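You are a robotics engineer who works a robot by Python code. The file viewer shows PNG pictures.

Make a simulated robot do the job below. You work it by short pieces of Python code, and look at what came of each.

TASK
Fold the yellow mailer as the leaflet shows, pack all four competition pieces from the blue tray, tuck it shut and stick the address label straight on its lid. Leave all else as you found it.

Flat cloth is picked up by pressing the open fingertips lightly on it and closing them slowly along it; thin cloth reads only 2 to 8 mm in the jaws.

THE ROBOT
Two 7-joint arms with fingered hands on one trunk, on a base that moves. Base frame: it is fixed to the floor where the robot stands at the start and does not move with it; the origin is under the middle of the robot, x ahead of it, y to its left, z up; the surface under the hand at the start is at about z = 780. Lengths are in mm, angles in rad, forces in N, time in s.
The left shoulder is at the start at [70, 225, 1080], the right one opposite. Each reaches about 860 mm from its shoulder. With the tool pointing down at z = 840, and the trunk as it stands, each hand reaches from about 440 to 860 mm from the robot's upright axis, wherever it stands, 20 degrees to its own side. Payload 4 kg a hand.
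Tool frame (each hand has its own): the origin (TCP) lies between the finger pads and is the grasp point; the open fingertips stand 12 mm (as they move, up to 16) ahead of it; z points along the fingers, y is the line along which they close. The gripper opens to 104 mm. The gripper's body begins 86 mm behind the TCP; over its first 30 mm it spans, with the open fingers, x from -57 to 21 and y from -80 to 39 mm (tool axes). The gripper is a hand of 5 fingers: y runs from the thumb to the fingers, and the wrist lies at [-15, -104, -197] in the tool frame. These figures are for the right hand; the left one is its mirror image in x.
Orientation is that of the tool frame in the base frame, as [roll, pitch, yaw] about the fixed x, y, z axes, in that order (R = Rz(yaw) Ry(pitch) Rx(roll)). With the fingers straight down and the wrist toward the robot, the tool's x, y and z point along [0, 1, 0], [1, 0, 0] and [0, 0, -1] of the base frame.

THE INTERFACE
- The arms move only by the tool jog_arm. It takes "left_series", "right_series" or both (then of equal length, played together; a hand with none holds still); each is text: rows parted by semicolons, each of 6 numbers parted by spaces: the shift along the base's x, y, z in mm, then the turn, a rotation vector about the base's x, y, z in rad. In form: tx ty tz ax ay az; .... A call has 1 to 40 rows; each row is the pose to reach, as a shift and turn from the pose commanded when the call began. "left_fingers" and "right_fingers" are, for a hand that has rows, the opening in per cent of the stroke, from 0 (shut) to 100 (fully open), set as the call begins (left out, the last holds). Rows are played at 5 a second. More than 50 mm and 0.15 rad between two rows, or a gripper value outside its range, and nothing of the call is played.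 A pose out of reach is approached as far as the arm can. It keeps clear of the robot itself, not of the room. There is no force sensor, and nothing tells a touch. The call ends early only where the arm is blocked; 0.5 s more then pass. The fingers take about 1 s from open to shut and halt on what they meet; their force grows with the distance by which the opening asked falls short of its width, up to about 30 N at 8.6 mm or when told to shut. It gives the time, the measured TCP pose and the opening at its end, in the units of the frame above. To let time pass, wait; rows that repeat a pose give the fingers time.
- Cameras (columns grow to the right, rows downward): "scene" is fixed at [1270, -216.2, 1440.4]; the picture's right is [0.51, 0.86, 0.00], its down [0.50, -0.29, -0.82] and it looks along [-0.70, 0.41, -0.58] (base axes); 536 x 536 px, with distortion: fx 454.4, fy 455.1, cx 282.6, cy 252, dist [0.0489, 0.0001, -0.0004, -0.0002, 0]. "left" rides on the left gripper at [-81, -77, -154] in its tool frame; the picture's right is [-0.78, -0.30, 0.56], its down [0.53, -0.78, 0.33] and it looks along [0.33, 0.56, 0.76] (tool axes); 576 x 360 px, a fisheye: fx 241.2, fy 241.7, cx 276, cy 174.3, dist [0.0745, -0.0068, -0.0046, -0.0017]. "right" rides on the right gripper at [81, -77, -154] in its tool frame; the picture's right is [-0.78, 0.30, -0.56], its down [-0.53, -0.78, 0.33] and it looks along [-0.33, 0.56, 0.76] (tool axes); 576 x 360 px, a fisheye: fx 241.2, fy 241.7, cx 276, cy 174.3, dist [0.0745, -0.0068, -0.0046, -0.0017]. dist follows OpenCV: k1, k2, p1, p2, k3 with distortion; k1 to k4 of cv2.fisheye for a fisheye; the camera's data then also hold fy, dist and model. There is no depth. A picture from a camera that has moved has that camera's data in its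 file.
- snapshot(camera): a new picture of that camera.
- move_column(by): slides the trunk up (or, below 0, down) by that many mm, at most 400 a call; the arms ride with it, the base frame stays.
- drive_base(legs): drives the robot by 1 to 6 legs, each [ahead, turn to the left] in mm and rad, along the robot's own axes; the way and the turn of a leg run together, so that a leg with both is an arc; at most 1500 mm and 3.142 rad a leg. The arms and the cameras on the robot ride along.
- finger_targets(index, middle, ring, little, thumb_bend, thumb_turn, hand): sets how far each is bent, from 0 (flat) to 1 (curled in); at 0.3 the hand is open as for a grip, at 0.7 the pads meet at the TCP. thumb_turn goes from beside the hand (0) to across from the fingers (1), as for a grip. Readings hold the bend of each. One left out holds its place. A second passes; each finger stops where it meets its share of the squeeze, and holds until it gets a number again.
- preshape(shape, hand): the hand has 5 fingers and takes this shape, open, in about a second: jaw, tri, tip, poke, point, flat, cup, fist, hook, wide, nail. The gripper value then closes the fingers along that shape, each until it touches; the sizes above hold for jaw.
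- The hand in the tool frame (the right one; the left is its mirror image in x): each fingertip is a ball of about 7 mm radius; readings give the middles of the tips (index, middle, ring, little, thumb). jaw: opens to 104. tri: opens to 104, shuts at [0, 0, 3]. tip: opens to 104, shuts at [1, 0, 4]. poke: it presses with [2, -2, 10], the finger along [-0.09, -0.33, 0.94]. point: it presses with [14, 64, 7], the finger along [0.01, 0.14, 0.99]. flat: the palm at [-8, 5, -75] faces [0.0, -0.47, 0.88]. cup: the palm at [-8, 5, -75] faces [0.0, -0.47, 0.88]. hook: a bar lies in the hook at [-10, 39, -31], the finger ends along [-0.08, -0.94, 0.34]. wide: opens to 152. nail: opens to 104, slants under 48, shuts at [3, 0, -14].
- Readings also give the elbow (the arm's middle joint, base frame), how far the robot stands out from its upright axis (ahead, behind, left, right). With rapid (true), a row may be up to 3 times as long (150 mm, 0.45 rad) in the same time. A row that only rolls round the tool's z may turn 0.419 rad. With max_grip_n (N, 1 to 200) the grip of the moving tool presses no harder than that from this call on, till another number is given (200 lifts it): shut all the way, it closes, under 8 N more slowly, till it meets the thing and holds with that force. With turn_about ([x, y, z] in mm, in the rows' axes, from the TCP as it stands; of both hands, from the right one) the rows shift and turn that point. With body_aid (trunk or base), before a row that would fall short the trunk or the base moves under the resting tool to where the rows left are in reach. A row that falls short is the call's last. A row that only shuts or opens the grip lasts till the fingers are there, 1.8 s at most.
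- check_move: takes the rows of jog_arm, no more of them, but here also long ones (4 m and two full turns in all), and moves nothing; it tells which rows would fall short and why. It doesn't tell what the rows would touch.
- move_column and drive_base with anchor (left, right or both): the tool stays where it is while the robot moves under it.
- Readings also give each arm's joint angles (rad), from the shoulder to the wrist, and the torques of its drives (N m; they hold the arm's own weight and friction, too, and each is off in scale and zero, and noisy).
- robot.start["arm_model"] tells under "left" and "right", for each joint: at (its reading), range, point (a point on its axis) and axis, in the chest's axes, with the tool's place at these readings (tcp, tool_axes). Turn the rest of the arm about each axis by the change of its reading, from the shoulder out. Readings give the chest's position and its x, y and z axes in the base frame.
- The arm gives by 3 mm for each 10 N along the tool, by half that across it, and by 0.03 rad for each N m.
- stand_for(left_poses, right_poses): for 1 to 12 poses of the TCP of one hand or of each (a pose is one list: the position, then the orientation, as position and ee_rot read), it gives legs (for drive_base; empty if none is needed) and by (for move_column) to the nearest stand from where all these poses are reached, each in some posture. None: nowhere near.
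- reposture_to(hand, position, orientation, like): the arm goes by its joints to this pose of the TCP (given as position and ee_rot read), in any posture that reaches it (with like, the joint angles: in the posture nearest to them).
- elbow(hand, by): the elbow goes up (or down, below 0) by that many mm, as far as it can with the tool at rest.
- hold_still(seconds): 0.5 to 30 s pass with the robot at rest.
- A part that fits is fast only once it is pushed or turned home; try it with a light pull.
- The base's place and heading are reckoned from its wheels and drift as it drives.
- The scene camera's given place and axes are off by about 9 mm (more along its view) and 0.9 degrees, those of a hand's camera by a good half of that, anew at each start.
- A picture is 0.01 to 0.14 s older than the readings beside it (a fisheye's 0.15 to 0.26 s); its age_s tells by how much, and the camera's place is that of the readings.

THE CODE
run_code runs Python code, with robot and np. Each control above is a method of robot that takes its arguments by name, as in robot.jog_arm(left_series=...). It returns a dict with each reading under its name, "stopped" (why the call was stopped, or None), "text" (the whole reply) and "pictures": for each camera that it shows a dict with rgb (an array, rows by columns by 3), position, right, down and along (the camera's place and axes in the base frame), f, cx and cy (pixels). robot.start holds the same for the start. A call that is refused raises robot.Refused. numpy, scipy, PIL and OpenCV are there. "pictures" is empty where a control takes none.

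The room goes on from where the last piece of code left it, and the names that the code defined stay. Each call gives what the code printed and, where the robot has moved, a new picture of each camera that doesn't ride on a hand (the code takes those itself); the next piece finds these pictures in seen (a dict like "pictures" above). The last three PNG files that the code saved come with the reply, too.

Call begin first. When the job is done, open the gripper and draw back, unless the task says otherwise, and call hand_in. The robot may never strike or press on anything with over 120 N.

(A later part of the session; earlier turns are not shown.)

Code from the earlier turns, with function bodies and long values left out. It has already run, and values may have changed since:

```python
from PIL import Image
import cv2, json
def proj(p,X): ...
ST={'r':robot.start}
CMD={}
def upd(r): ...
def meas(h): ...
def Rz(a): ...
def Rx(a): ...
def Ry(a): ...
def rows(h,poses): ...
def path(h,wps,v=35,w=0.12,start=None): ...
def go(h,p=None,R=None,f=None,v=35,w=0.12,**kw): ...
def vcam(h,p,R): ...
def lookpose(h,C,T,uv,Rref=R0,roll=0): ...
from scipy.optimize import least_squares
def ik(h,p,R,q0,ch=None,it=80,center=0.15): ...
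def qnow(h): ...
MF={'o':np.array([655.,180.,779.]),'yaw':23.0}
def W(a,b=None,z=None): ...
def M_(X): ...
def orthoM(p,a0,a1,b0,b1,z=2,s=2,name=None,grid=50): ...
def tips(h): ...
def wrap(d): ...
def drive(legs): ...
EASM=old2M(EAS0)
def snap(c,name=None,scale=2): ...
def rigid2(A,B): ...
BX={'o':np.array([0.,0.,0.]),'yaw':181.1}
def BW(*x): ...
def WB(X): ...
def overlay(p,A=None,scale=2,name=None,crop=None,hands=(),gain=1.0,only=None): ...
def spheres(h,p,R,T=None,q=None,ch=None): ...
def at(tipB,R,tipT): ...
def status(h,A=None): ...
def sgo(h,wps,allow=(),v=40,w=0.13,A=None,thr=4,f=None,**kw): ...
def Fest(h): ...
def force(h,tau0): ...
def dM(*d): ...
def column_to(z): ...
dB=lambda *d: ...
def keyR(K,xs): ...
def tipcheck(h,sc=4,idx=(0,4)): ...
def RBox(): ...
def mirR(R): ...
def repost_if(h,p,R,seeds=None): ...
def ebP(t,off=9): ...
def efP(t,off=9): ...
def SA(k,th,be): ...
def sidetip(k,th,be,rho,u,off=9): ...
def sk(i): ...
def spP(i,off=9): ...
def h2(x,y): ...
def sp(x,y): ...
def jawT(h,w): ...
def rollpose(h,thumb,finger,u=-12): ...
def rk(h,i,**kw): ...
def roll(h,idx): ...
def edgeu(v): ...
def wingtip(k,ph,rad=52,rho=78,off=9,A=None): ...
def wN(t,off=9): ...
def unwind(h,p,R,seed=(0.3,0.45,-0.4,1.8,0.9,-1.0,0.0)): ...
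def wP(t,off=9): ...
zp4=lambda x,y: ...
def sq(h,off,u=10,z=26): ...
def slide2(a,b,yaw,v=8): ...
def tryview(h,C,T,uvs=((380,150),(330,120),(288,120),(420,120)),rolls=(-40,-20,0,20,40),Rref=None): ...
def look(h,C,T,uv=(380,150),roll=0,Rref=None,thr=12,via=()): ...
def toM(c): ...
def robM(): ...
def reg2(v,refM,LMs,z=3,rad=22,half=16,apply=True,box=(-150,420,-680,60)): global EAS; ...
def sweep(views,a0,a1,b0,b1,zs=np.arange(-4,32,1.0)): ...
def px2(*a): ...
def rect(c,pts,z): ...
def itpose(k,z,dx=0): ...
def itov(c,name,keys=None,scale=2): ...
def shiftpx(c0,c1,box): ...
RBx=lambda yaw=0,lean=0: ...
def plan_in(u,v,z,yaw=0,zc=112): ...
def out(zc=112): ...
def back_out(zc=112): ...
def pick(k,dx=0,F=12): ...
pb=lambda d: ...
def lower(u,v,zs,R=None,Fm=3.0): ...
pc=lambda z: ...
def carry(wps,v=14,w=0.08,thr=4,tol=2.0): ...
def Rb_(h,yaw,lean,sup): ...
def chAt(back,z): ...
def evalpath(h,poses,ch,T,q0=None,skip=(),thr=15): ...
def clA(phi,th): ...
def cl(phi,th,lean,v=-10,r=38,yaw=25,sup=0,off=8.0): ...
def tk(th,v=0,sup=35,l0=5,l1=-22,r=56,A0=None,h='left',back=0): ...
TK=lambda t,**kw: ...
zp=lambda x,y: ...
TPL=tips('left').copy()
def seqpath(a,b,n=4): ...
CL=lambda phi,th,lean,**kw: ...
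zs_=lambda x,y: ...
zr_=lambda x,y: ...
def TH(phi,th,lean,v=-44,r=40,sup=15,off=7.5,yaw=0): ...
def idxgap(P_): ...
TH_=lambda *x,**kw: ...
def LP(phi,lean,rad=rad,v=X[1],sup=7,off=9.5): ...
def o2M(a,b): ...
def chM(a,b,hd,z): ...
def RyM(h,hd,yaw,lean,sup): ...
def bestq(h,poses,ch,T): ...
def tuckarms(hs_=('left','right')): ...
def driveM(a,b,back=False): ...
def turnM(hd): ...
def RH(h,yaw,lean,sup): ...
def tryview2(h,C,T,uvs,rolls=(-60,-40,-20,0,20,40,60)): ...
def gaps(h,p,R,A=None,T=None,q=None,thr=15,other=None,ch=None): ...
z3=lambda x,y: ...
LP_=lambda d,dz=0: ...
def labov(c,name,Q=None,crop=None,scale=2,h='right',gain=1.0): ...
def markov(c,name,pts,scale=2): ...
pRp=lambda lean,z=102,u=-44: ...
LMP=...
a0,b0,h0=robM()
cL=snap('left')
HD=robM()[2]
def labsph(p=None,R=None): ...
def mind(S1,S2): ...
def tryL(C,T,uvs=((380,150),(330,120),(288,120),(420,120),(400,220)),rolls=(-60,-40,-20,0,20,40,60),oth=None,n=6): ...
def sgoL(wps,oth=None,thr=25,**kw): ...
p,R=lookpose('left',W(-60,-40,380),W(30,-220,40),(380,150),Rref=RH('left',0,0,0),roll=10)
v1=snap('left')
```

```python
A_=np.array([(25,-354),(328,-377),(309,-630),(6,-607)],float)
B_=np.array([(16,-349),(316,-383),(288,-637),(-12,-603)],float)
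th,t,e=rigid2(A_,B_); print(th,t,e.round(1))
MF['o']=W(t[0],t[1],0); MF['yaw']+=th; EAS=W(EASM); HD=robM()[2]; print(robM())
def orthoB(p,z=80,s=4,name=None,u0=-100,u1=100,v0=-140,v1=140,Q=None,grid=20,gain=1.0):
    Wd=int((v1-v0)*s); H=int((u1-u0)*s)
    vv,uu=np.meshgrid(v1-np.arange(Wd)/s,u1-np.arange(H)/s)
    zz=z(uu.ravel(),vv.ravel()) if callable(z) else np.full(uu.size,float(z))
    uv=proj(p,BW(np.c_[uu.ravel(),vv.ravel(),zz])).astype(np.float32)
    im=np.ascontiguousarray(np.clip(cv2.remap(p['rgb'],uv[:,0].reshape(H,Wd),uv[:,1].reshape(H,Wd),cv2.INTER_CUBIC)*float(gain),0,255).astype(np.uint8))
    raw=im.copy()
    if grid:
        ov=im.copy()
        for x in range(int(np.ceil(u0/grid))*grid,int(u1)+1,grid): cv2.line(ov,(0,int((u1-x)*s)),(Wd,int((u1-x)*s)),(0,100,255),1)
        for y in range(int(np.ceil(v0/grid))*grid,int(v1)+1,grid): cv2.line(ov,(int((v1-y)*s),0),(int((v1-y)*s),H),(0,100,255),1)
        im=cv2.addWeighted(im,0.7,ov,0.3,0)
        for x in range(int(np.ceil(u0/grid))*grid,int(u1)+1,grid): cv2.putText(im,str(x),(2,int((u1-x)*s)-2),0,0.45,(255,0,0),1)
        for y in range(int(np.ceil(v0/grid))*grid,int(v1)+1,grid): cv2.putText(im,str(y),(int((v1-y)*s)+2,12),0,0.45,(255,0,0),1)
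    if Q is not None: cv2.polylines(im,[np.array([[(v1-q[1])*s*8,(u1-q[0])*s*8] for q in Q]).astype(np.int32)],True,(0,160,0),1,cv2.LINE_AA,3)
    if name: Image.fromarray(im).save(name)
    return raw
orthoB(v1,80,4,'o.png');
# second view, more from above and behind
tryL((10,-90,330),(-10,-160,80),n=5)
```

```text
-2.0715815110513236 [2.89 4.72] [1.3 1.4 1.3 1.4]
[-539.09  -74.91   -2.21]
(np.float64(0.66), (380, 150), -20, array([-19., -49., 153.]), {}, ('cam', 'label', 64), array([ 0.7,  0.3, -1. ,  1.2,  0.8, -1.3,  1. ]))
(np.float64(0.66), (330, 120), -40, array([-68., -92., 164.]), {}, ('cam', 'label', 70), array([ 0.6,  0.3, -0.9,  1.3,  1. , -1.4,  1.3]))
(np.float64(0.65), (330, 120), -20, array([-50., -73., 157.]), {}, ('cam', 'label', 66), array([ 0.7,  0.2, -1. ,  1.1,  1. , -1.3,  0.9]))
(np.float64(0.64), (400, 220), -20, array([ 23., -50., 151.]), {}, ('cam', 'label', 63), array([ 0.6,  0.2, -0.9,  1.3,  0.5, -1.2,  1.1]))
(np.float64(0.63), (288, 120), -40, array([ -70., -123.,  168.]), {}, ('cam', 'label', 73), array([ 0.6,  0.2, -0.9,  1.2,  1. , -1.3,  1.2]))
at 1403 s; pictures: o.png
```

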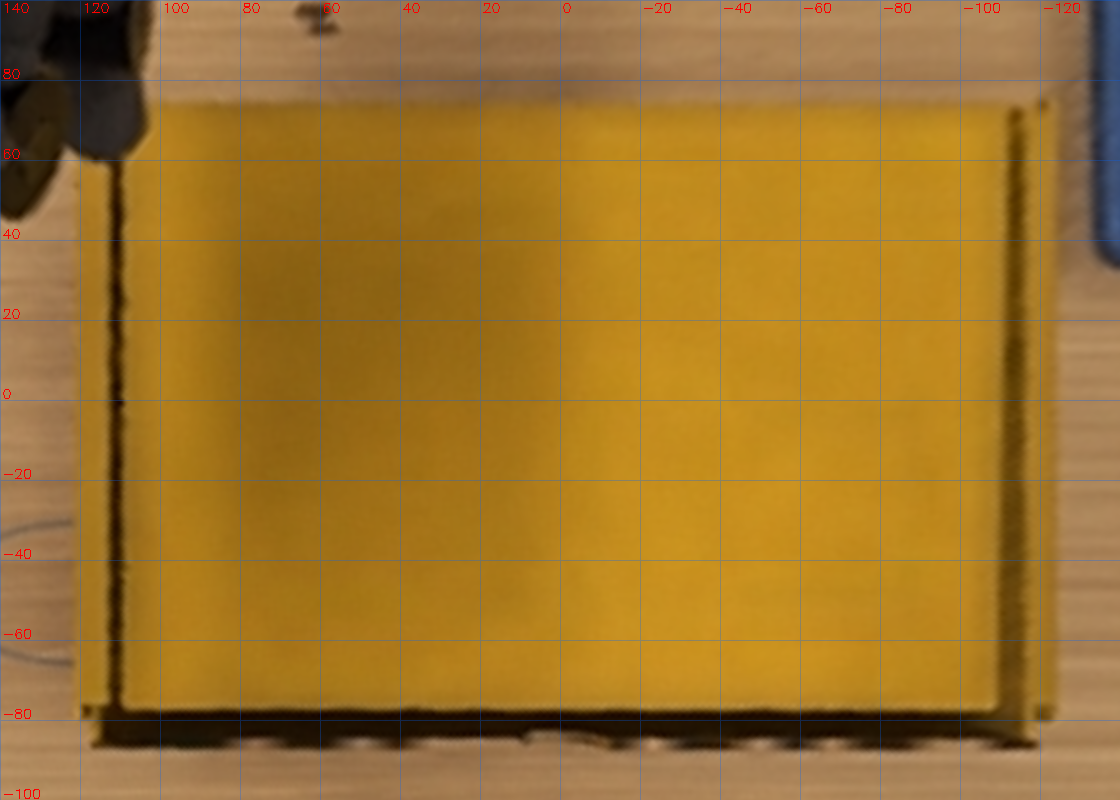

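```python
p,R=CMD['left']
sgoL([(p+dM(-40,90,150),R)])
print([gaps(h,CMD[h][0]-[0,0,160],CMD[h][1],None,None,None,60) for h in CMD])
column_to(1270)
UC,VC=-1.5,-20.0
TRL=np.array([[9.3,5.5,4.2],[-7,5.3,3.2],[-26,-3.9,-66.5],[-37,-4.9,-71],[0.5,-4.6,3.2]])
pR,RR=BW(-48,VC,102),Rb_('right',0,80,0)
r=robot.check_move(right_series=rows('right',[(pR+[0,0,60],RR),(pR,RR),(pR+dB(-45,0,-4),RR)])); print(r['text'][:300])
qR=ik('right',pR,RR,qnow('right'))[0]; print(qR.round(2))
SR=spheres('right',pR,RR,TRL,qR)
Qt=BW(np.array([(55,18,80),(55,-58,80),(-56,-58,103),(-56,18,103)],float))
for yaw in (30,50,70,90):
  for lean in (10,30,45):
    for sup in (-20,0,20):
        Rl_=Rb_('left',yaw,lean,sup); p,_=at((42,VC,92),Rl_,TPL[0])
        q,e,pts,m=ik('left',p,Rl_,qnow('left'))
        if e<1 and m>0.3:
            c=vcam('left',p,Rl_); g=gaps('left',p,Rl_,None,None,q,12)
            print(yaw,lean,sup,round(m,2),mind(spheres('left',p,Rl_,None,q),SR),'cam',WB(c['position']).round(),(proj(c,Qt)*2).round().astype(int).tolist(),{k:v for k,v in g.items() if v[0]!='f02'})
```

```text
min to right ('cam', 'label', 105)
left t 1404.7 pos [ 695.7  185.6 1140.8] err [-0.19 -0.8  -0.72] rot err [0.001, -0.003, 0.003] w 0.2 elb [1045.6, -32.9, 1252.2]
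[{}, {}]
column [1148.4, 461.8, 1269.9] None [array([-1.2, -0.2, -0.4]), array([-0.3,  1. ,  2. ])]
every row is in reach
right fingertips at the last pose, as now bent (base frame): [[706.0, 406.0, 881.0], [701.0, 422.0, 884.0], [765.0, 455.0, 886.0], [768.0, 468.0, 886.0], [705.0, 417.0, 873.0]]
[-0.1   0.15 -0.7   1.38  0.79  1.1  -0.79]
30 10 -20 0.49 ('t0', 'f12', 12) cam [-104.  -76.  193.] [[531, 486], [602, 328], [786, 465], [621, 714]] {}
30 10 0 0.59 ('t0', 'f02', 25) cam [-86. -32. 227.] [[502, 489], [605, 343], [843, 452], [664, 700]] {}
30 10 20 0.65 ('t0', 'f02', 38) cam [-60.  18. 243.] [[478, 486], [600, 358], [852, 461], [704, 682]] {}
30 30 -20 0.54 ('cam', 'palm', -27) cam [-129.  -62.  153.] [[525, 493], [623, 346], [708, 416], [493, 693]] {}
30 30 0 0.63 ('cam', 'palm', -1) cam [-120.  -12.  183.] [[498, 494], [620, 363], [814, 394], [578, 670]] {}
30 30 20 0.72 ('t0', 'f02', 24) cam [-99.  41. 197.] [[476, 491], [609, 380], [852, 404], [681, 633]] {}
30 45 -20 0.51 ('cam', 'palm', -34) cam [-139.  -56.  118.] [[519, 496], [638, 361], [637, 351], [390, 627]] {'lid': ('t0', 0.5)}
30 45 0 0.51 ('cam', 'palm', -28) cam [-137.   -3.  143.] [[494, 496], [631, 379], [777, 330], [489, 590]] {}
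30 45 20 0.74 ('t0', 'f02', 21) cam [-119.   52.  154.] [[473, 492], [616, 397], [838, 345], [640, 536]] {}
50 10 -20 0.6 ('cam', 'palm', 5) cam [-115.  -23.  193.] [[541, 509], [581, 334], [784, 298], [712, 639]] {}
50 10 0 0.64 ('t0', 'f02', 37) cam [-82.  12. 227.] [[516, 512], [579, 346], [836, 325], [775, 607]] {}
50 10 20 0.6 ('t0', 'f02', 55) cam [-41.  51. 243.] [[495, 510], [570, 357], [840, 363], [805, 588]] {}
50 30 -20 0.65 ('cam', 'palm', -25) cam [-133.   -1.  153.] [[526, 514], [606, 353], [746, 263], [593, 609]] {}
50 30 0 0.75 ('cam', 'palm', 26) cam [-108.   43.  183.] [[504, 514], [597, 368], [818, 290], [722, 559]] {}
50 30 20 0.63 ('t0', 'f02', 48) cam [-70.  85. 197.] [[489, 510], [581, 382], [834, 331], [806, 523]] {}
50 45 -20 0.55 ('cam', 'palm', -20) cam [-140.    8.  118.] [[513, 513], [623, 370], [715, 232], [487, 534]] {'lid': ('t0', 0.3)}
50 45 0 0.78 ('t0', 'f02', 26) cam [-120.   57.  143.] [[494, 511], [610, 387], [799, 260], [655, 472]] {}
50 45 20 0.5 ('t0', 'f02', 47) cam [-84. 102. 154.] [[482, 504], [590, 403], [825, 305], [785, 432]] {}
70 10 -20 0.67 ('cam', 'palm', 22) cam [-106.   31.  193.] [[557, 524], [563, 349], [735, 192], [782, 487]] {}
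70 10 0 0.61 ('t1', 'f02', 53) cam [-64.  53. 227.] [[538, 527], [553, 358], [787, 239], [840, 469]] {}
70 10 20 0.44 ('t1', 'f02', 66) cam [-12.  75. 243.] [[523, 527], [541, 365], [795, 292], [850, 475]] {}
70 30 -20 0.79 ('cam', 'palm', 28) cam [-116.   58.  153.] [[534, 527], [588, 367], [732, 188], [699, 438]] {}
70 30 0 0.66 ('t0', 'f02', 51) cam [-77.  90. 183.] [[520, 526], [573, 380], [782, 236], [809, 410]] {}
70 30 20 0.45 ('t1', 'f02', 64) cam [-27. 117. 197.] [[513, 522], [553, 391], [790, 289], [851, 415]] {}
70 45 -20 0.8 ('t0', 'f02', 33) cam [-120.   69.  118.] [[514, 523], [605, 384], [733, 187], [622, 371]] {'lid': ('t0', 0.1)}
70 45 0 0.52 ('t1', 'f02', 51) cam [-84. 108. 143.] [[504, 519], [586, 400], [780, 235], [769, 342]] {}
70 45 20 0.37 ('t1', 'f02', 64) cam [-35. 138. 154.] [[503, 510], [562, 412], [786, 289], [837, 352]] {}
90 10 -20 0.66 ('t1', 'f02', 51) cam [-80.  79. 193.] [[578, 528], [547, 371], [672, 152], [788, 315]] {}
90 10 0 0.49 ('t1', 'f02', 64) cam [-32.  85. 227.] [[567, 531], [531, 377], [720, 197], [839, 338]] {}
90 30 -20 0.65 ('t1', 'f02', 53) cam [-80. 107. 153.] [[549, 531], [571, 388], [698, 169], [745, 277]] {}
90 30 0 0.47 ('t1', 'f02', 65) cam [-32. 125. 183.] [[546, 528], [549, 398], [731, 218], [820, 299]] {}
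90 45 -20 0.49 ('t1', 'f02', 54) cam [-80. 119. 118.] [[524, 524], [586, 404], [719, 185], [709, 242]] {'lid': ('t0', -0.3)}
90 45 0 0.37 ('t1', 'f02', 67) cam [-32. 143. 143.] [[526, 517], [562, 416], [742, 237], [800, 266]] {}
at 1407 s; pictures: scene
```

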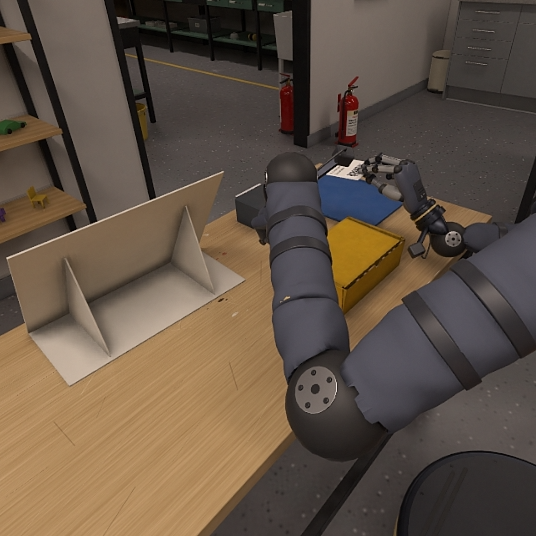

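```python
RR=Rb_('right',0,82,0)
sgo('right',[(BW(-48,VC,190),RR)],v=20,w=0.08,thr=10)
sgo('right',[(BW(-48,VC,132),RR)],v=12,thr=10)
RP=Rb_('left',65,20,0)
p,_=at((62,45,165),RP,TPL[0])
sgoL([(p,RP)],thr=25); upd(robot.hold_still(seconds=0.7))
status('right'); status('left')
vl=snap('left','l0.png'); vr=snap('right','r0.png')
```

```text
right t 1409.5 pos [662.8 403.9 970.8] err [-0.57 -0.88  1.5 ] rot err [0.001, 0.003, 0.002] w 0.0 elb [1059.5, 705.6, 943.2]
right t 1411.0 pos [662.3 405.6 912.4] err [-1.07  0.82  1.1 ] rot err [0.001, 0.004, 0.005] w 0.0 elb [1044.3, 697.2, 943.2]
min to right ('f02', 'label', 35)
left t 1413.1 pos [569.4 313.6 946.1] err [-1.53 -0.37 -1.05] rot err [-0.005, -0.004, -0.003] w 0.2 elb [943.3, 55.7, 1068.4]
right tipB [-43.6  -9.9 135.3] thumbB [-45.2 -21.9 127.4] q [-0.15  0.13 -0.62  1.48  0.7   1.03 -0.78] elb [-516. -331.  164.] {}
left tipB [ 60.4  45.7 164.3] thumbB [ 49.   59.9 204.8] q [ 0.82  0.39 -0.9   1.4   1.35 -0.85 -0.63] elb [-223.  245.  287.] {}
at 1414 s; pictures: scene, l0.png, r0.png
```

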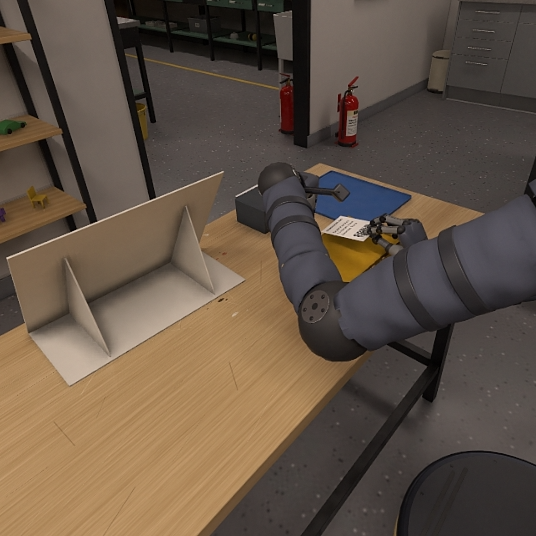

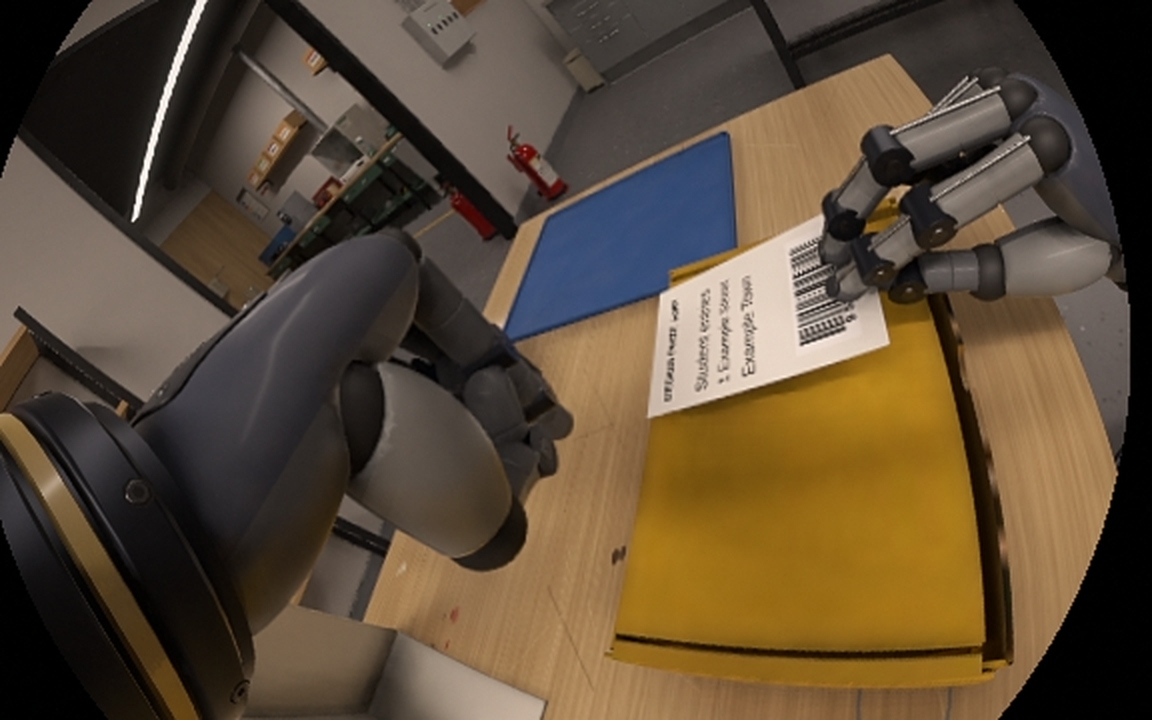

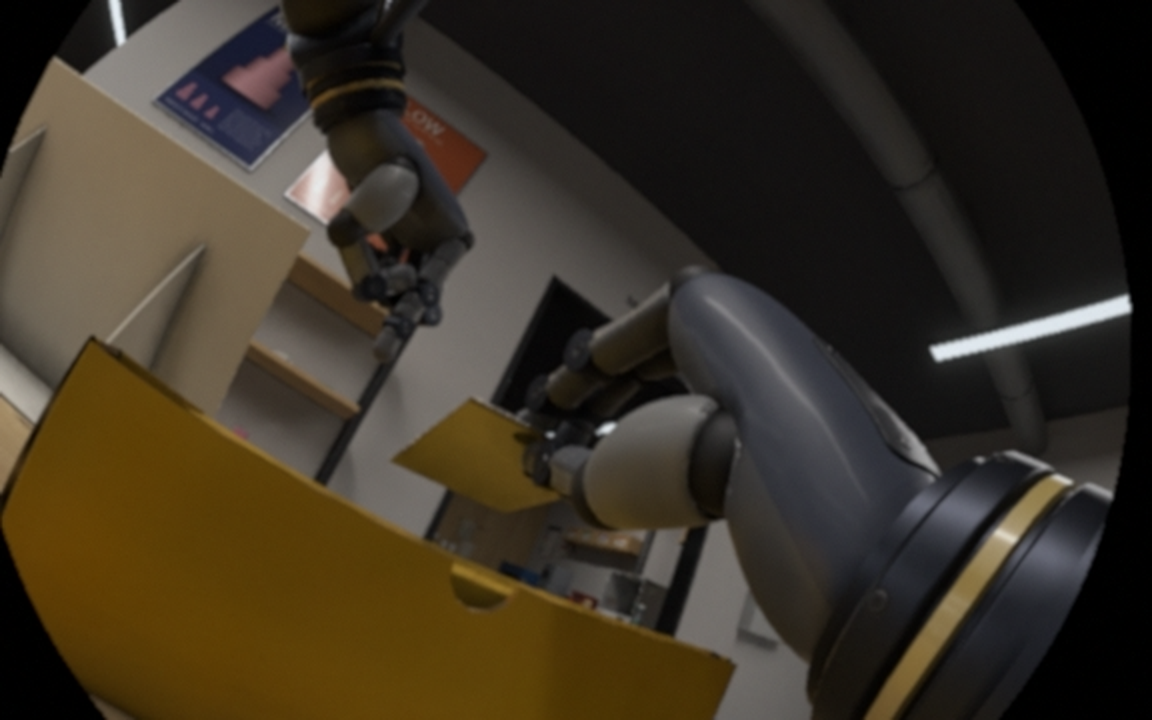

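```python
LW,LL=76.0,113.5
def labQ(x):
    # x: centre u,v,z (box frame), yaw,pitch(far end down +),roll(left side up +) deg; corners FL,FR,NR,NL
    R=Rz(x[3])@Ry(x[4])@Rx(x[5]); C=np.array([(LL/2,LW/2,0),(LL/2,-LW/2,0),(-LL/2,-LW/2,0),(-LL/2,LW/2,0)])
    return np.array(x[:3])+C@R.T
def fitlab(obs,x0):
    def res(x):
        Q=BW(labQ(x)); return np.concatenate([w*(proj(c,Q[i])[0]-px2(*uv)) for c,i,uv,w in obs])
    s=least_squares(res,x0); print('lab',s.x.round(1),res(s.x).round(1)); print(labQ(s.x).round(1).tolist()); return s.x
x0=[-2,-20,122,0,10,0]
oL=[(vl,0,(648,417),1),(vl,1,(660,295),1),(vl,3,(890,344),1)]
oR=[(vr,3,(472,397),1),(vr,0,(392,460),1),(vr,1,(505,512),1)]
xa=fitlab(oL,x0); xb=fitlab(oL+oR,x0)
labov(vl,'l0.png',BW(labQ(xb)),crop=(290,70,530,250),scale=5)
labov(vr,'r0.png',BW(labQ(xb)),crop=(170,160,330,280),scale=6,gain=1.6)
orthoB(vl,80,4,'o.png');
```

```text
lab [  1.1 -24.1 121.6  -0.7   9.1  -3.9] [ 0. -0. -0.  0. -0. -0.]
[[57.1, 13.1, 110.1], [57.0, -62.7, 115.1], [-55.0, -61.4, 133.1], [-54.9, 14.4, 128.1]]
lab [  0.2 -23.5 123.5  -1.8  10.4  -3.7] [ 0.  -0.9  1.2 -1.1 -0.4 -0.8 -0.6  0.4 -2.  -0.4 -0.6 -0.4]
[[56.8, 12.6, 110.8], [55.3, -63.2, 115.7], [-56.3, -59.7, 136.2], [-54.8, 16.1, 131.3]]
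at 1414 s; pictures: l0.png, r0.png, o.png
```

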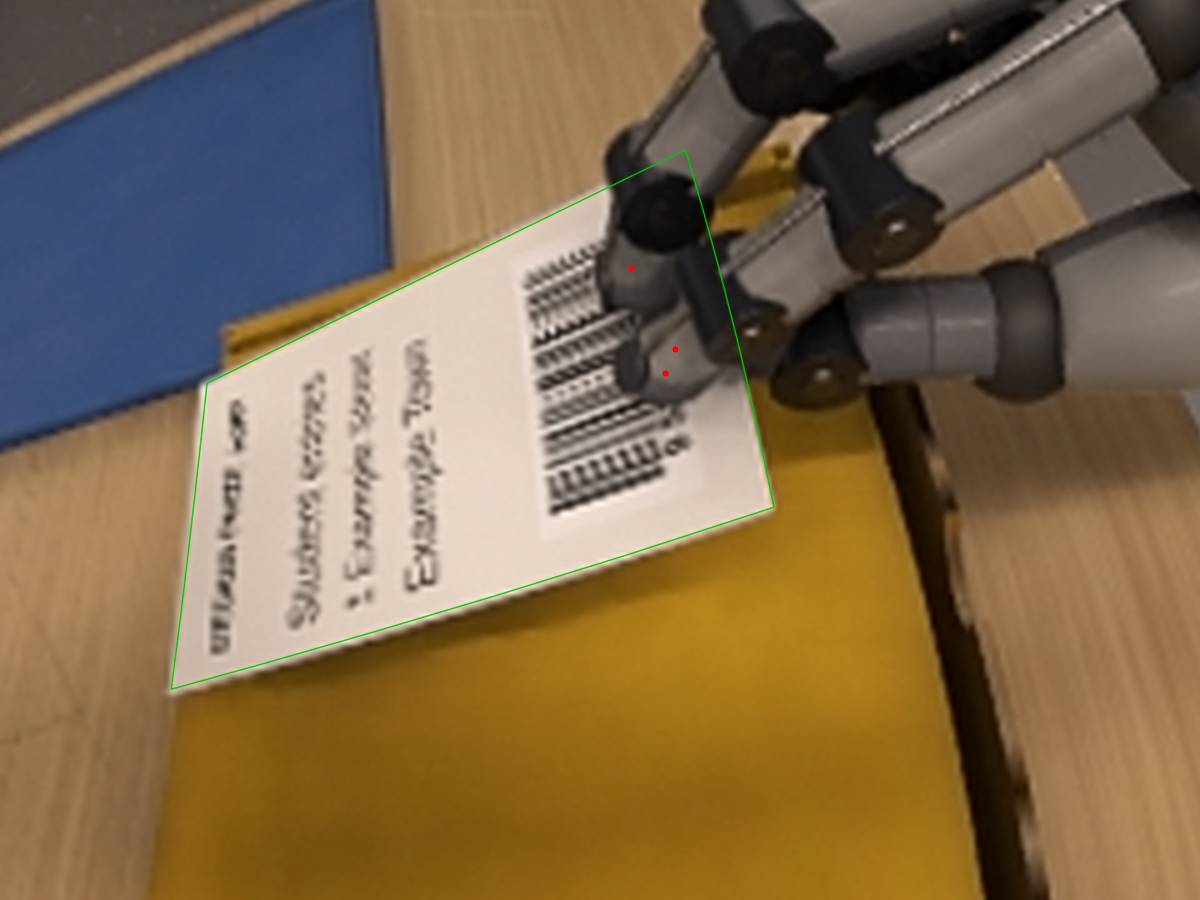

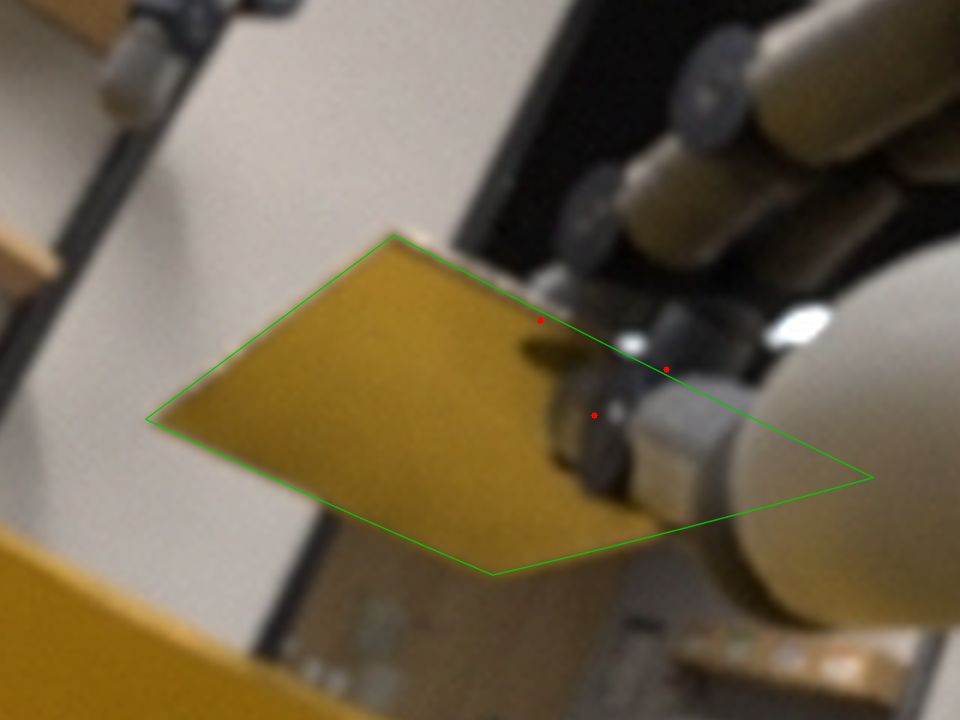

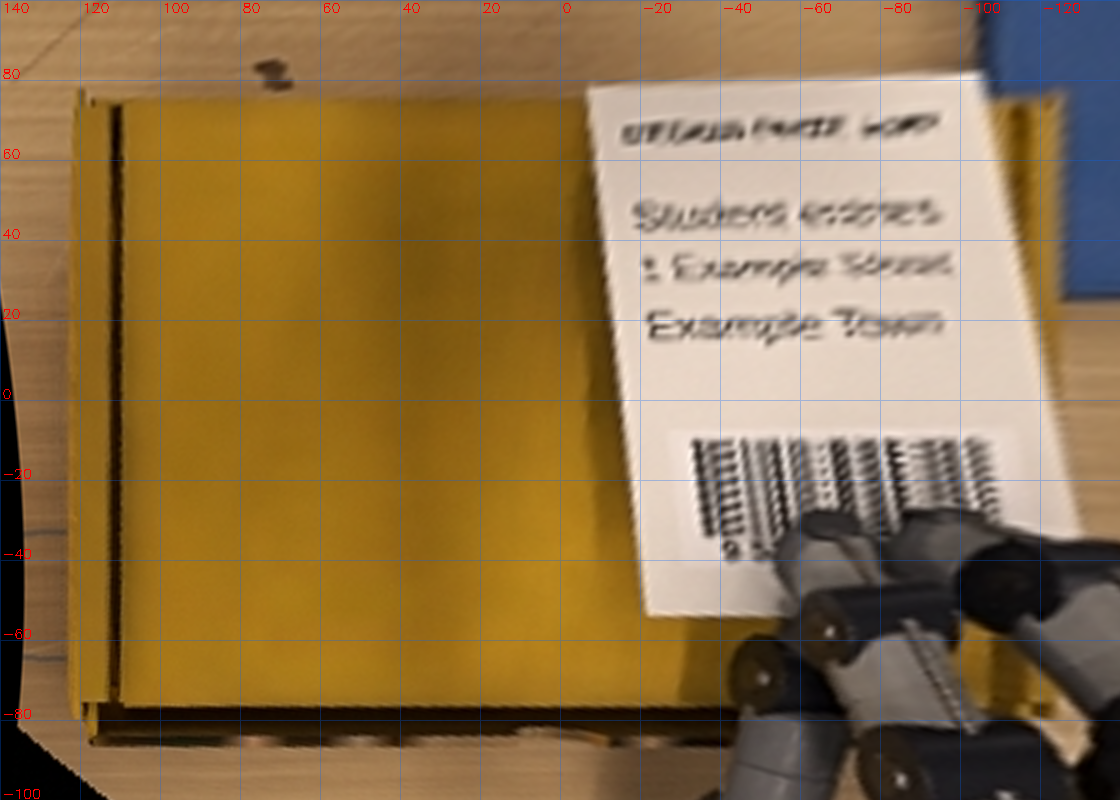

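```python
from scipy.ndimage import map_coordinates, gaussian_filter
def edgepts(c,x,rng=((0.08,0.92),(0.05,0.7),(0.72,0.95),(0.05,0.95)),L=5):
    g=gaussian_filter(c['rgb'].astype(float).min(2),0.6); Q=BW(labQ(x)); cen=proj(c,Q.mean(0))[0]; out=[]
    for i in range(4):
        if rng[i] is None: continue
        a,b=Q[i],Q[(i+1)%4]
        for t in np.linspace(*rng[i],int(6+16*(rng[i][1]-rng[i][0]))):
            u0,u1=proj(c,[a+(b-a)*t,a+(b-a)*(t+0.01)]); d=(u1-u0)/np.linalg.norm(u1-u0); n=np.array([d[1],-d[0]])
            if n@(u0-cen)<0: n=-n
            s=np.arange(-L,L+0.01,0.25)
            pr=np.mean([map_coordinates(g,[u0[1]+s*n[1]+k*d[1],u0[0]+s*n[0]+k*d[0]],order=1) for k in (-1,0,1)],0)
            dp=-np.gradient(pr); j=dp.argmax()
            if dp[j]*4<18 or j<3 or j>len(s)-4: continue
            sl=slice(max(0,j-5),j+6); wv=np.maximum(dp[sl],0); s0=(s[sl]*wv).sum()/wv.sum()
            out.append((i,t,u0+s0*n,n))
    return out
def fitedge(cs,x,flat=None,rng=None,extra=(),show=True,pinch=None):
    x=np.array(x,float); kw={} if rng is None else dict(rng=rng)
    for it in range(3):
        E=[(c,edgepts(c,x,L=(6,4,3)[it],**kw)) for c in cs]
        def res(y):
            Q=BW(labQ(y)); r=[]
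            for c,es in E:
                X=np.array([Q[i]+(Q[(i+1)%4]-Q[i])*t for i,t,_,_ in es]); uv=proj(c,X)
                r+=[(uv[k]-es[k][2])@es[k][3] for k in range(len(es))]
            for c,i,uv,w in extra: r+=list(w*(proj(c,Q[i])[0]-px2(*uv)))
            if flat is not None: r+=[(y[2]-flat[0])*10,(y[4]-flat[1])*10,(y[5]-flat[2])*10]
            return np.array(r)
        s=least_squares(res,x,loss='soft_l1',f_scale=0.4); x=s.x
    if show: print('edge fit',x.round(1),'n',[len(e) for _,e in E],'rms',np.sqrt((res(x)**2).mean()).round(2),labQ(x).round(1).tolist())
    return x
xe=fitedge([vl],xb)
def RB(yaw=0,pitch=0,roll=0):
    Rb=Rz(MF['yaw']+wrap(BX['yaw'])); return Rb@Rz(yaw)@Ry(pitch)@Rx(roll)@Rb.T
RR=RB(1.0,0,3.0)@Rb_('right',0,81,0)
sgo('right',[(BW(-48.5,VC+2.5,113),RR)],v=6,w=0.04,thr=5)
p,_=at((66,45,150),RP,TPL[0]); sgoL([(p,RP)],thr=25); upd(robot.hold_still(seconds=0.7))
vl=snap('left'); vr=snap('right')
x1=xe+[-0.5,3.5,-20,1,1,3]
x1=fitedge([vl],x1); x1=fitedge([vl],x1)
labov(vl,'l0.png',BW(labQ(x1)),crop=(290,70,530,250),scale=5)
labov(vr,'r0.png',BW(labQ(x1)),crop=(150,160,370,320),scale=5,gain=1.6)
```

```text
edge fit [  0.4 -21.5 125.2  -1.7  10.6  -4.6] n [64] rms 0.11 [[56.7, 14.7, 111.8], [55.6, -61.0, 117.7], [-55.9, -57.8, 138.6], [-54.8, 18.0, 132.7]]
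right t 1415.0 pos [663.7 405.6 893.3] err [-0.72  3.14  1.  ] rot err [0.005, -0.002, 0.005] w 0.0 elb [1040.5, 690.9, 942.5]
min to right ('f02', 'label', 39)
left t 1415.6 pos [566.1 314.3 930.8] err [-0.94  1.24 -1.35] rot err [-0.004, -0.004, -0.002] w 0.2 elb [945.5, 62.3, 1060.2]
edge fit [ -2.1 -17.  104.5   0.5  12.9  -0.2] n [64] rms 0.08 [[52.9, 21.5, 91.7], [53.6, -54.5, 91.9], [-57.0, -55.5, 117.3], [-57.7, 20.5, 117.1]]
edge fit [ -2.1 -17.  104.5   0.5  12.9  -0.1] n [64] rms 0.08 [[52.9, 21.5, 91.7], [53.6, -54.5, 91.9], [-57.0, -55.5, 117.3], [-57.7, 20.5, 117.1]]
at 1416 s; pictures: scene, l0.png, r0.png
```

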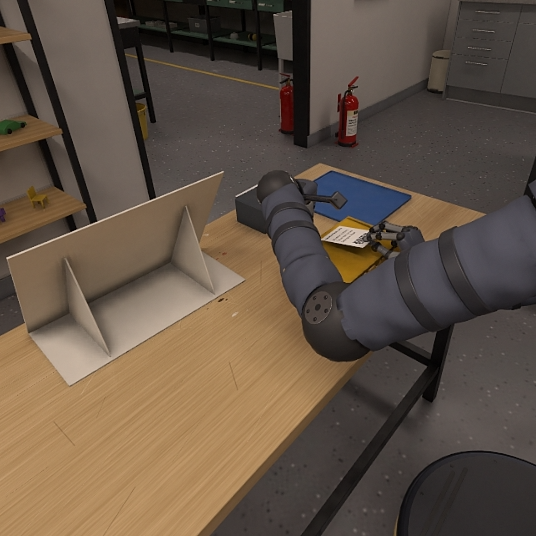

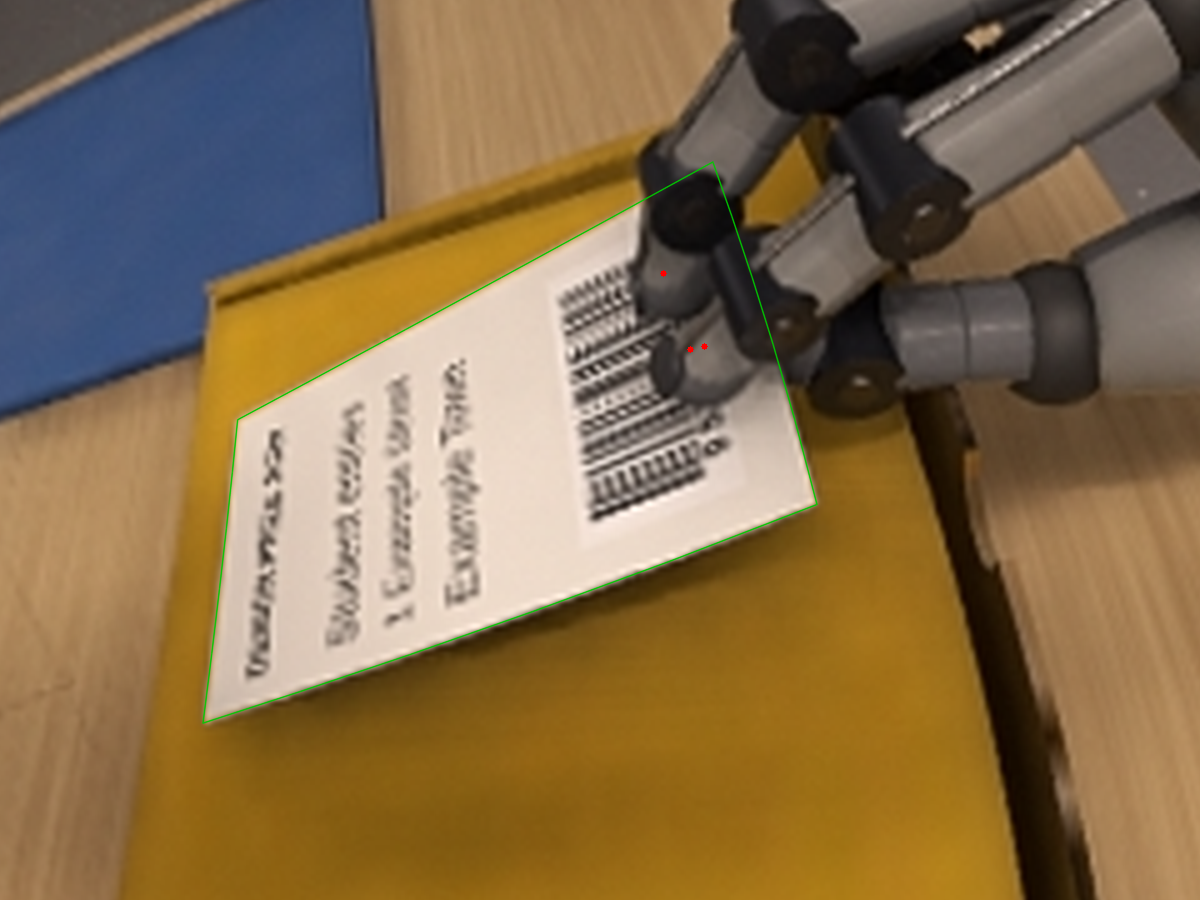

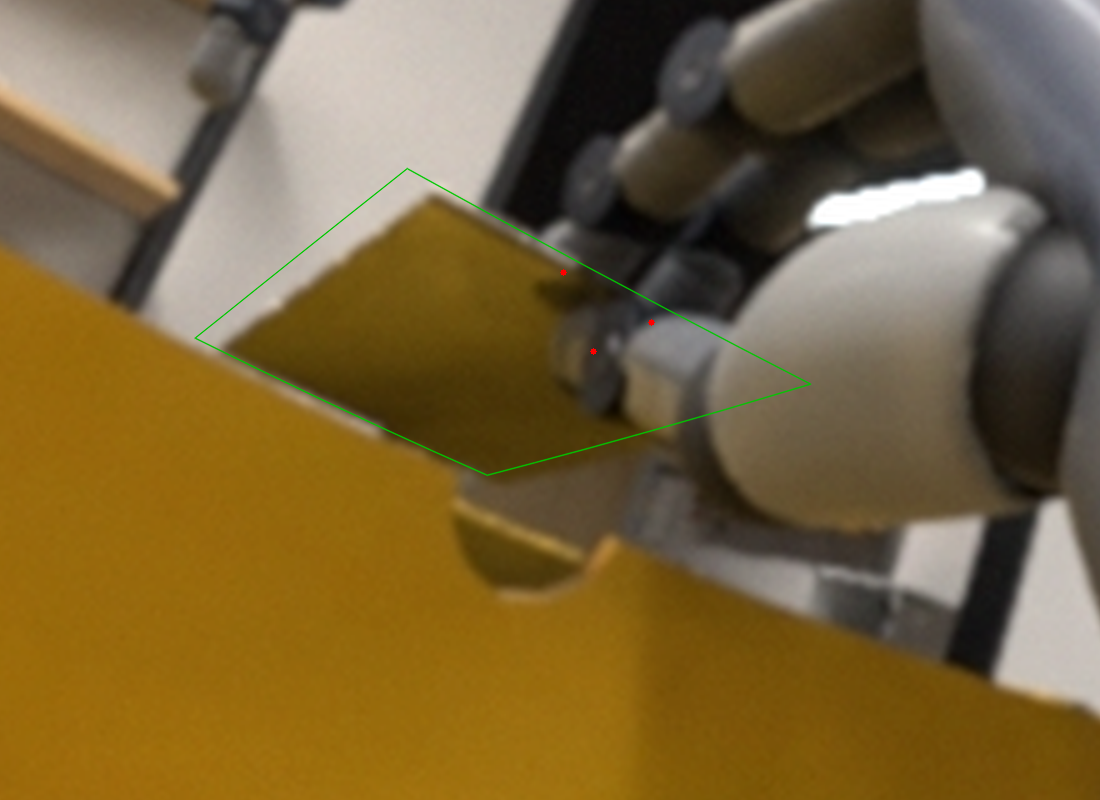

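```python
def fitedge2(c,x,extra,rng=None):
    global LW,LL
    kw={} if rng is None else dict(rng=rng); es=edgepts(c,x,L=3,**kw)
    def res(y):
        global LW,LL
        LW,LL=y[6],y[7]; Q=BW(labQ(y)); X=np.array([Q[i]+(Q[(i+1)%4]-Q[i])*t for i,t,_,_ in es]); uv=proj(c,X)
        r=[(uv[k]-es[k][2])@es[k][3] for k in range(len(es))]
        for c2,i,u,w in extra: r+=list(w*(proj(c2,Q[i])[0]-px2(*u)))
        return np.array(r)
    s=least_squares(res,np.r_[x,LW,LL]); r=res(s.x); print(s.x.round(1),r[-2*len(extra):].round(1),labQ(s.x).round(1).tolist()); return s.x[:6]
x1=fitedge2(vl,x1,[(vr,3,(472,399),.5),(vr,0,(387,459),.5),(vr,1,(499,512),.5)])
print(LW,LL)
t0R=Fest('right')[1]
go('right',CMD['right'][0]+dB(0,0,-7),v=2); upd(robot.hold_still(seconds=0.5))
vl=snap('left'); vr=snap('right')
x2=fitedge([vl],x1+[0,0,-7,0,0,0]); print(force('right',t0R))
labov(vl,'l0.png',BW(labQ(x2)),crop=(290,70,530,250),scale=5)
labov(vr,'r0.png',BW(labQ(x2)),crop=(150,160,370,320),scale=5,gain=1.6)
```

```text
[ -1.3 -19.8 101.6   1.3  11.9   0.3  77.7 114.2] [-1.7  0.1 -2.3 -0.1 -0.8  0.7] [[53.7, 20.3, 90.0], [55.3, -57.4, 89.6], [-56.4, -59.8, 113.2], [-58.0, 17.8, 113.6]]
77.67445372317938 114.17901775736998
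right t 1417.4 pos [665.2 403.7 887.8] err [0.78 1.24 2.5 ] rot err [0.006, -0.002, 0.001] w 0.0 elb [1033.9, 692.9, 943.3]
edge fit [ -0.5 -17.7  95.3   1.1  12.1   0.3] n [64] rms 0.09 [[54.5, 22.2, 83.6], [56.0, -55.5, 83.2], [-55.6, -57.7, 107.1], [-57.1, 20.0, 107.5]]
[0.47 0.24 0.42]
at 1418 s; pictures: scene, l0.png, r0.png
```

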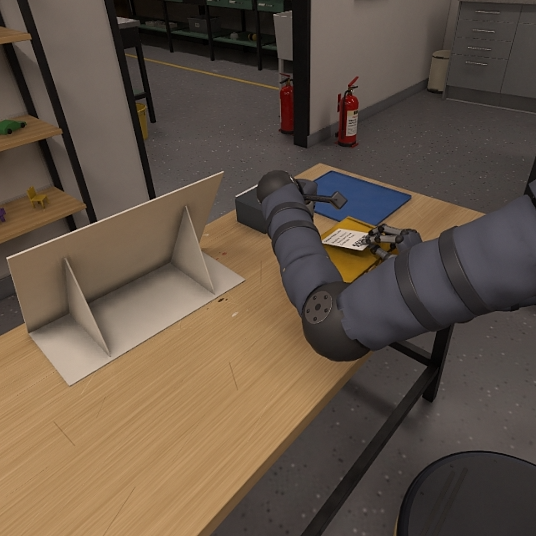

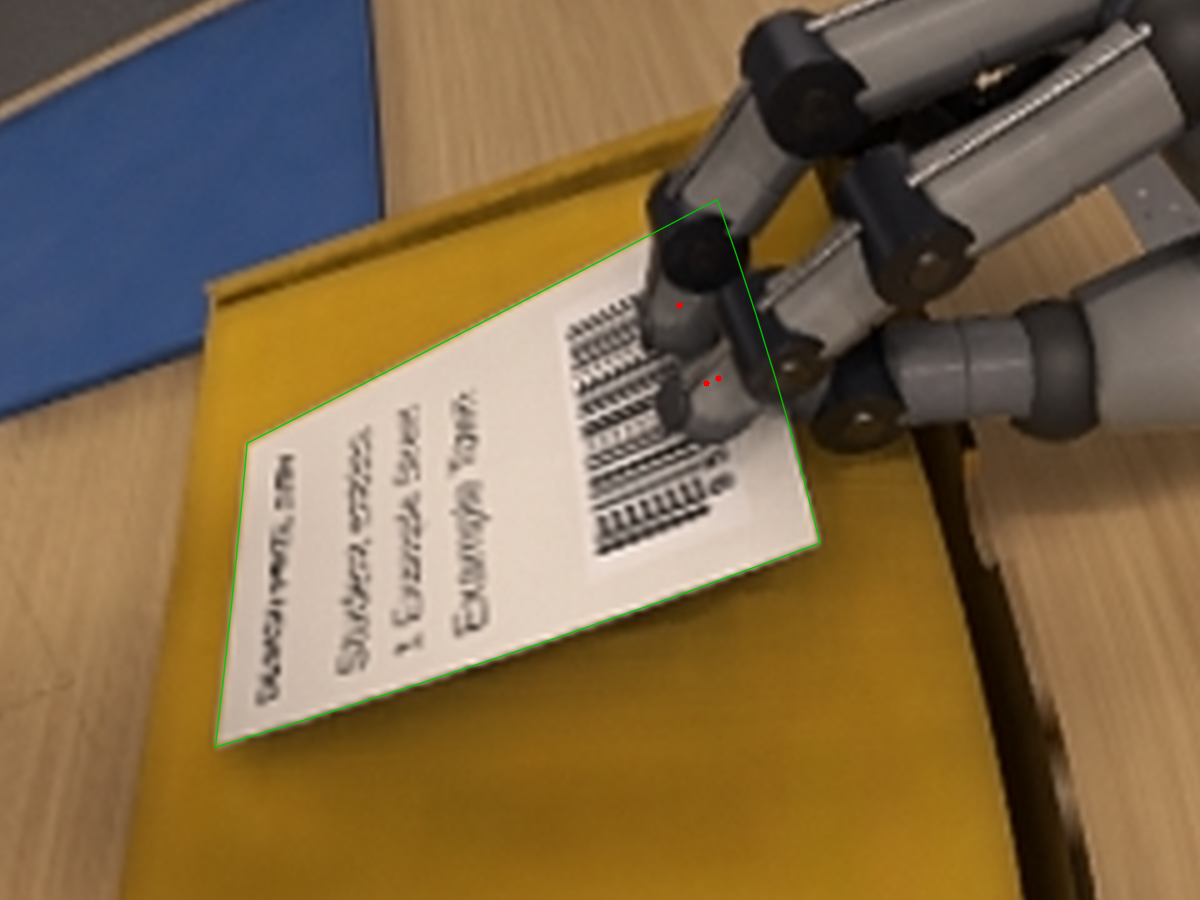

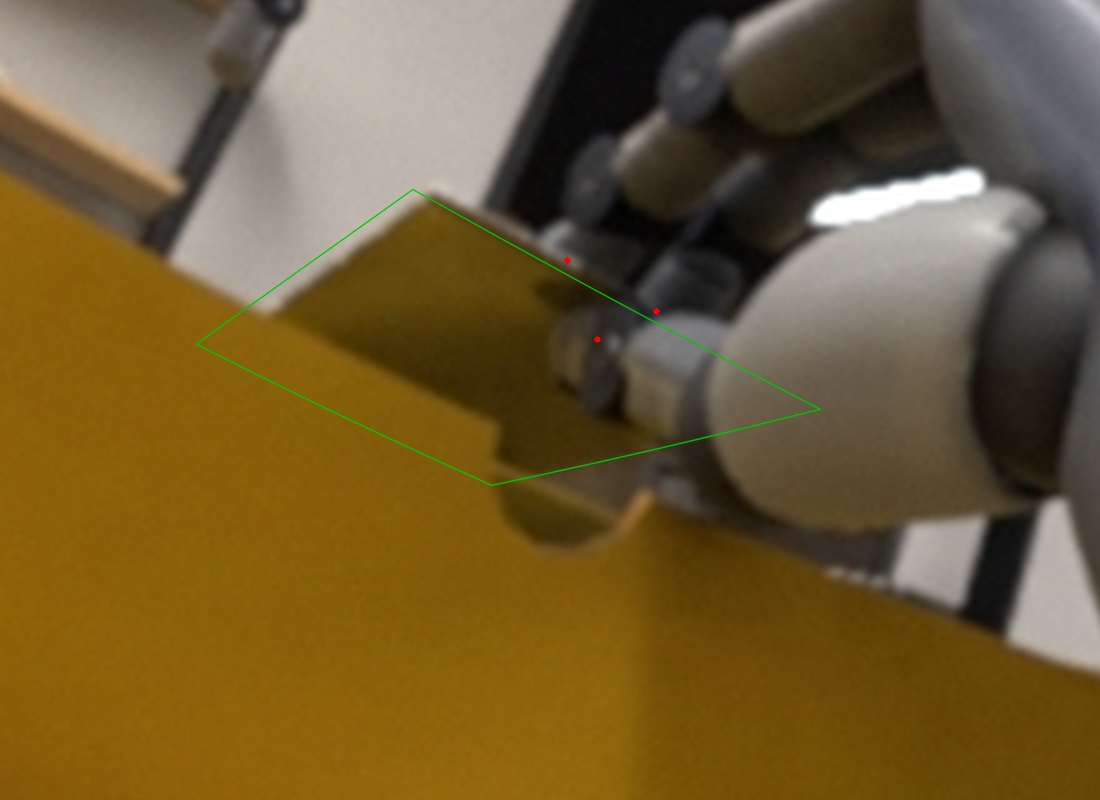

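```python
def lineB(c,a,b,z,feat,sign,n=25,L=5):
    # edge between box-frame points a,b on plane z: returns fitted points
    g=gaussian_filter(feat(c['rgb'].astype(float)),0.6); a=np.array(a,float);b=np.array(b,float)
    d=(b-a)/np.linalg.norm(b-a); nn=np.array([-d[1],d[0]]); s=np.arange(-L,L+.01,0.2); out=[]
    for t in np.linspace(0,1,n):
        pr=0
        for k in (-1.5,0,1.5):
            X=a+(b-a)*t+k*d+s[:,None]*nn; uv=proj(c,BW(np.c_[X,np.full(len(s),z)])); pr=pr+map_coordinates(g,[uv[:,1],uv[:,0]],order=1)
        dp=sign*np.gradient(pr); j=dp.argmax(); sl=slice(max(0,j-7),j+8); wv=np.maximum(dp[sl],0); out.append((t*np.linalg.norm(b-a),(s[sl]*wv).sum()/wv.sum()))
    o=np.array(out); f=least_squares(lambda y:y[0]*(o[:,0]-o[:,0].mean())+y[1]-o[:,1],[0,0],loss='soft_l1',f_scale=0.2)
    return round(float(np.degrees(np.arctan(f.x[0]))),2),((a+b)/2+nn*f.x[1]).round(1),round(float(np.std(f.fun)),2)
yel=lambda im:(im[...,0]-im[...,2])/(im.sum(2)+20)*300; red=lambda im:im[...,0]
def lidlines(c,front=(105,40)):
    print(' back ',lineB(c,(75,100),(75,-100),80,yel,-1))
    print(' front',lineB(c,(-77,front[0]),(-77,front[1]),80,red,1))
    print(' left ',lineB(c,(-70,109.5),(55,109.5),80,red,-1,L=3))
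    print(' right',lineB(c,(-10,-110),(70,-110),80,red,1,L=4))
print('v1'); lidlines(v1,(100,-100)); print('vl'); lidlines(vl)
orthoB(vl,80,4,'o.png');
```

```text
v1
 back  (-0.04, array([74.2,  0. ]), 0.15)
 front (-0.09, array([-77.4,   0. ]), 0.11)
 left  (-0.08, array([ -7.5, 109.3]), 0.1)
 right (-1.11, array([  30. , -111.1]), 0.08)
vl
 back  (0.18, array([73.7,  0. ]), 0.64)
 front (0.19, array([-77.6,  72.5]), 0.04)
 left  (-0.13, array([ -7.5, 110.8]), 0.04)
 right (-2.1, array([  30. , -108.5]), 0.17)
at 1418 s; pictures: o.png
```

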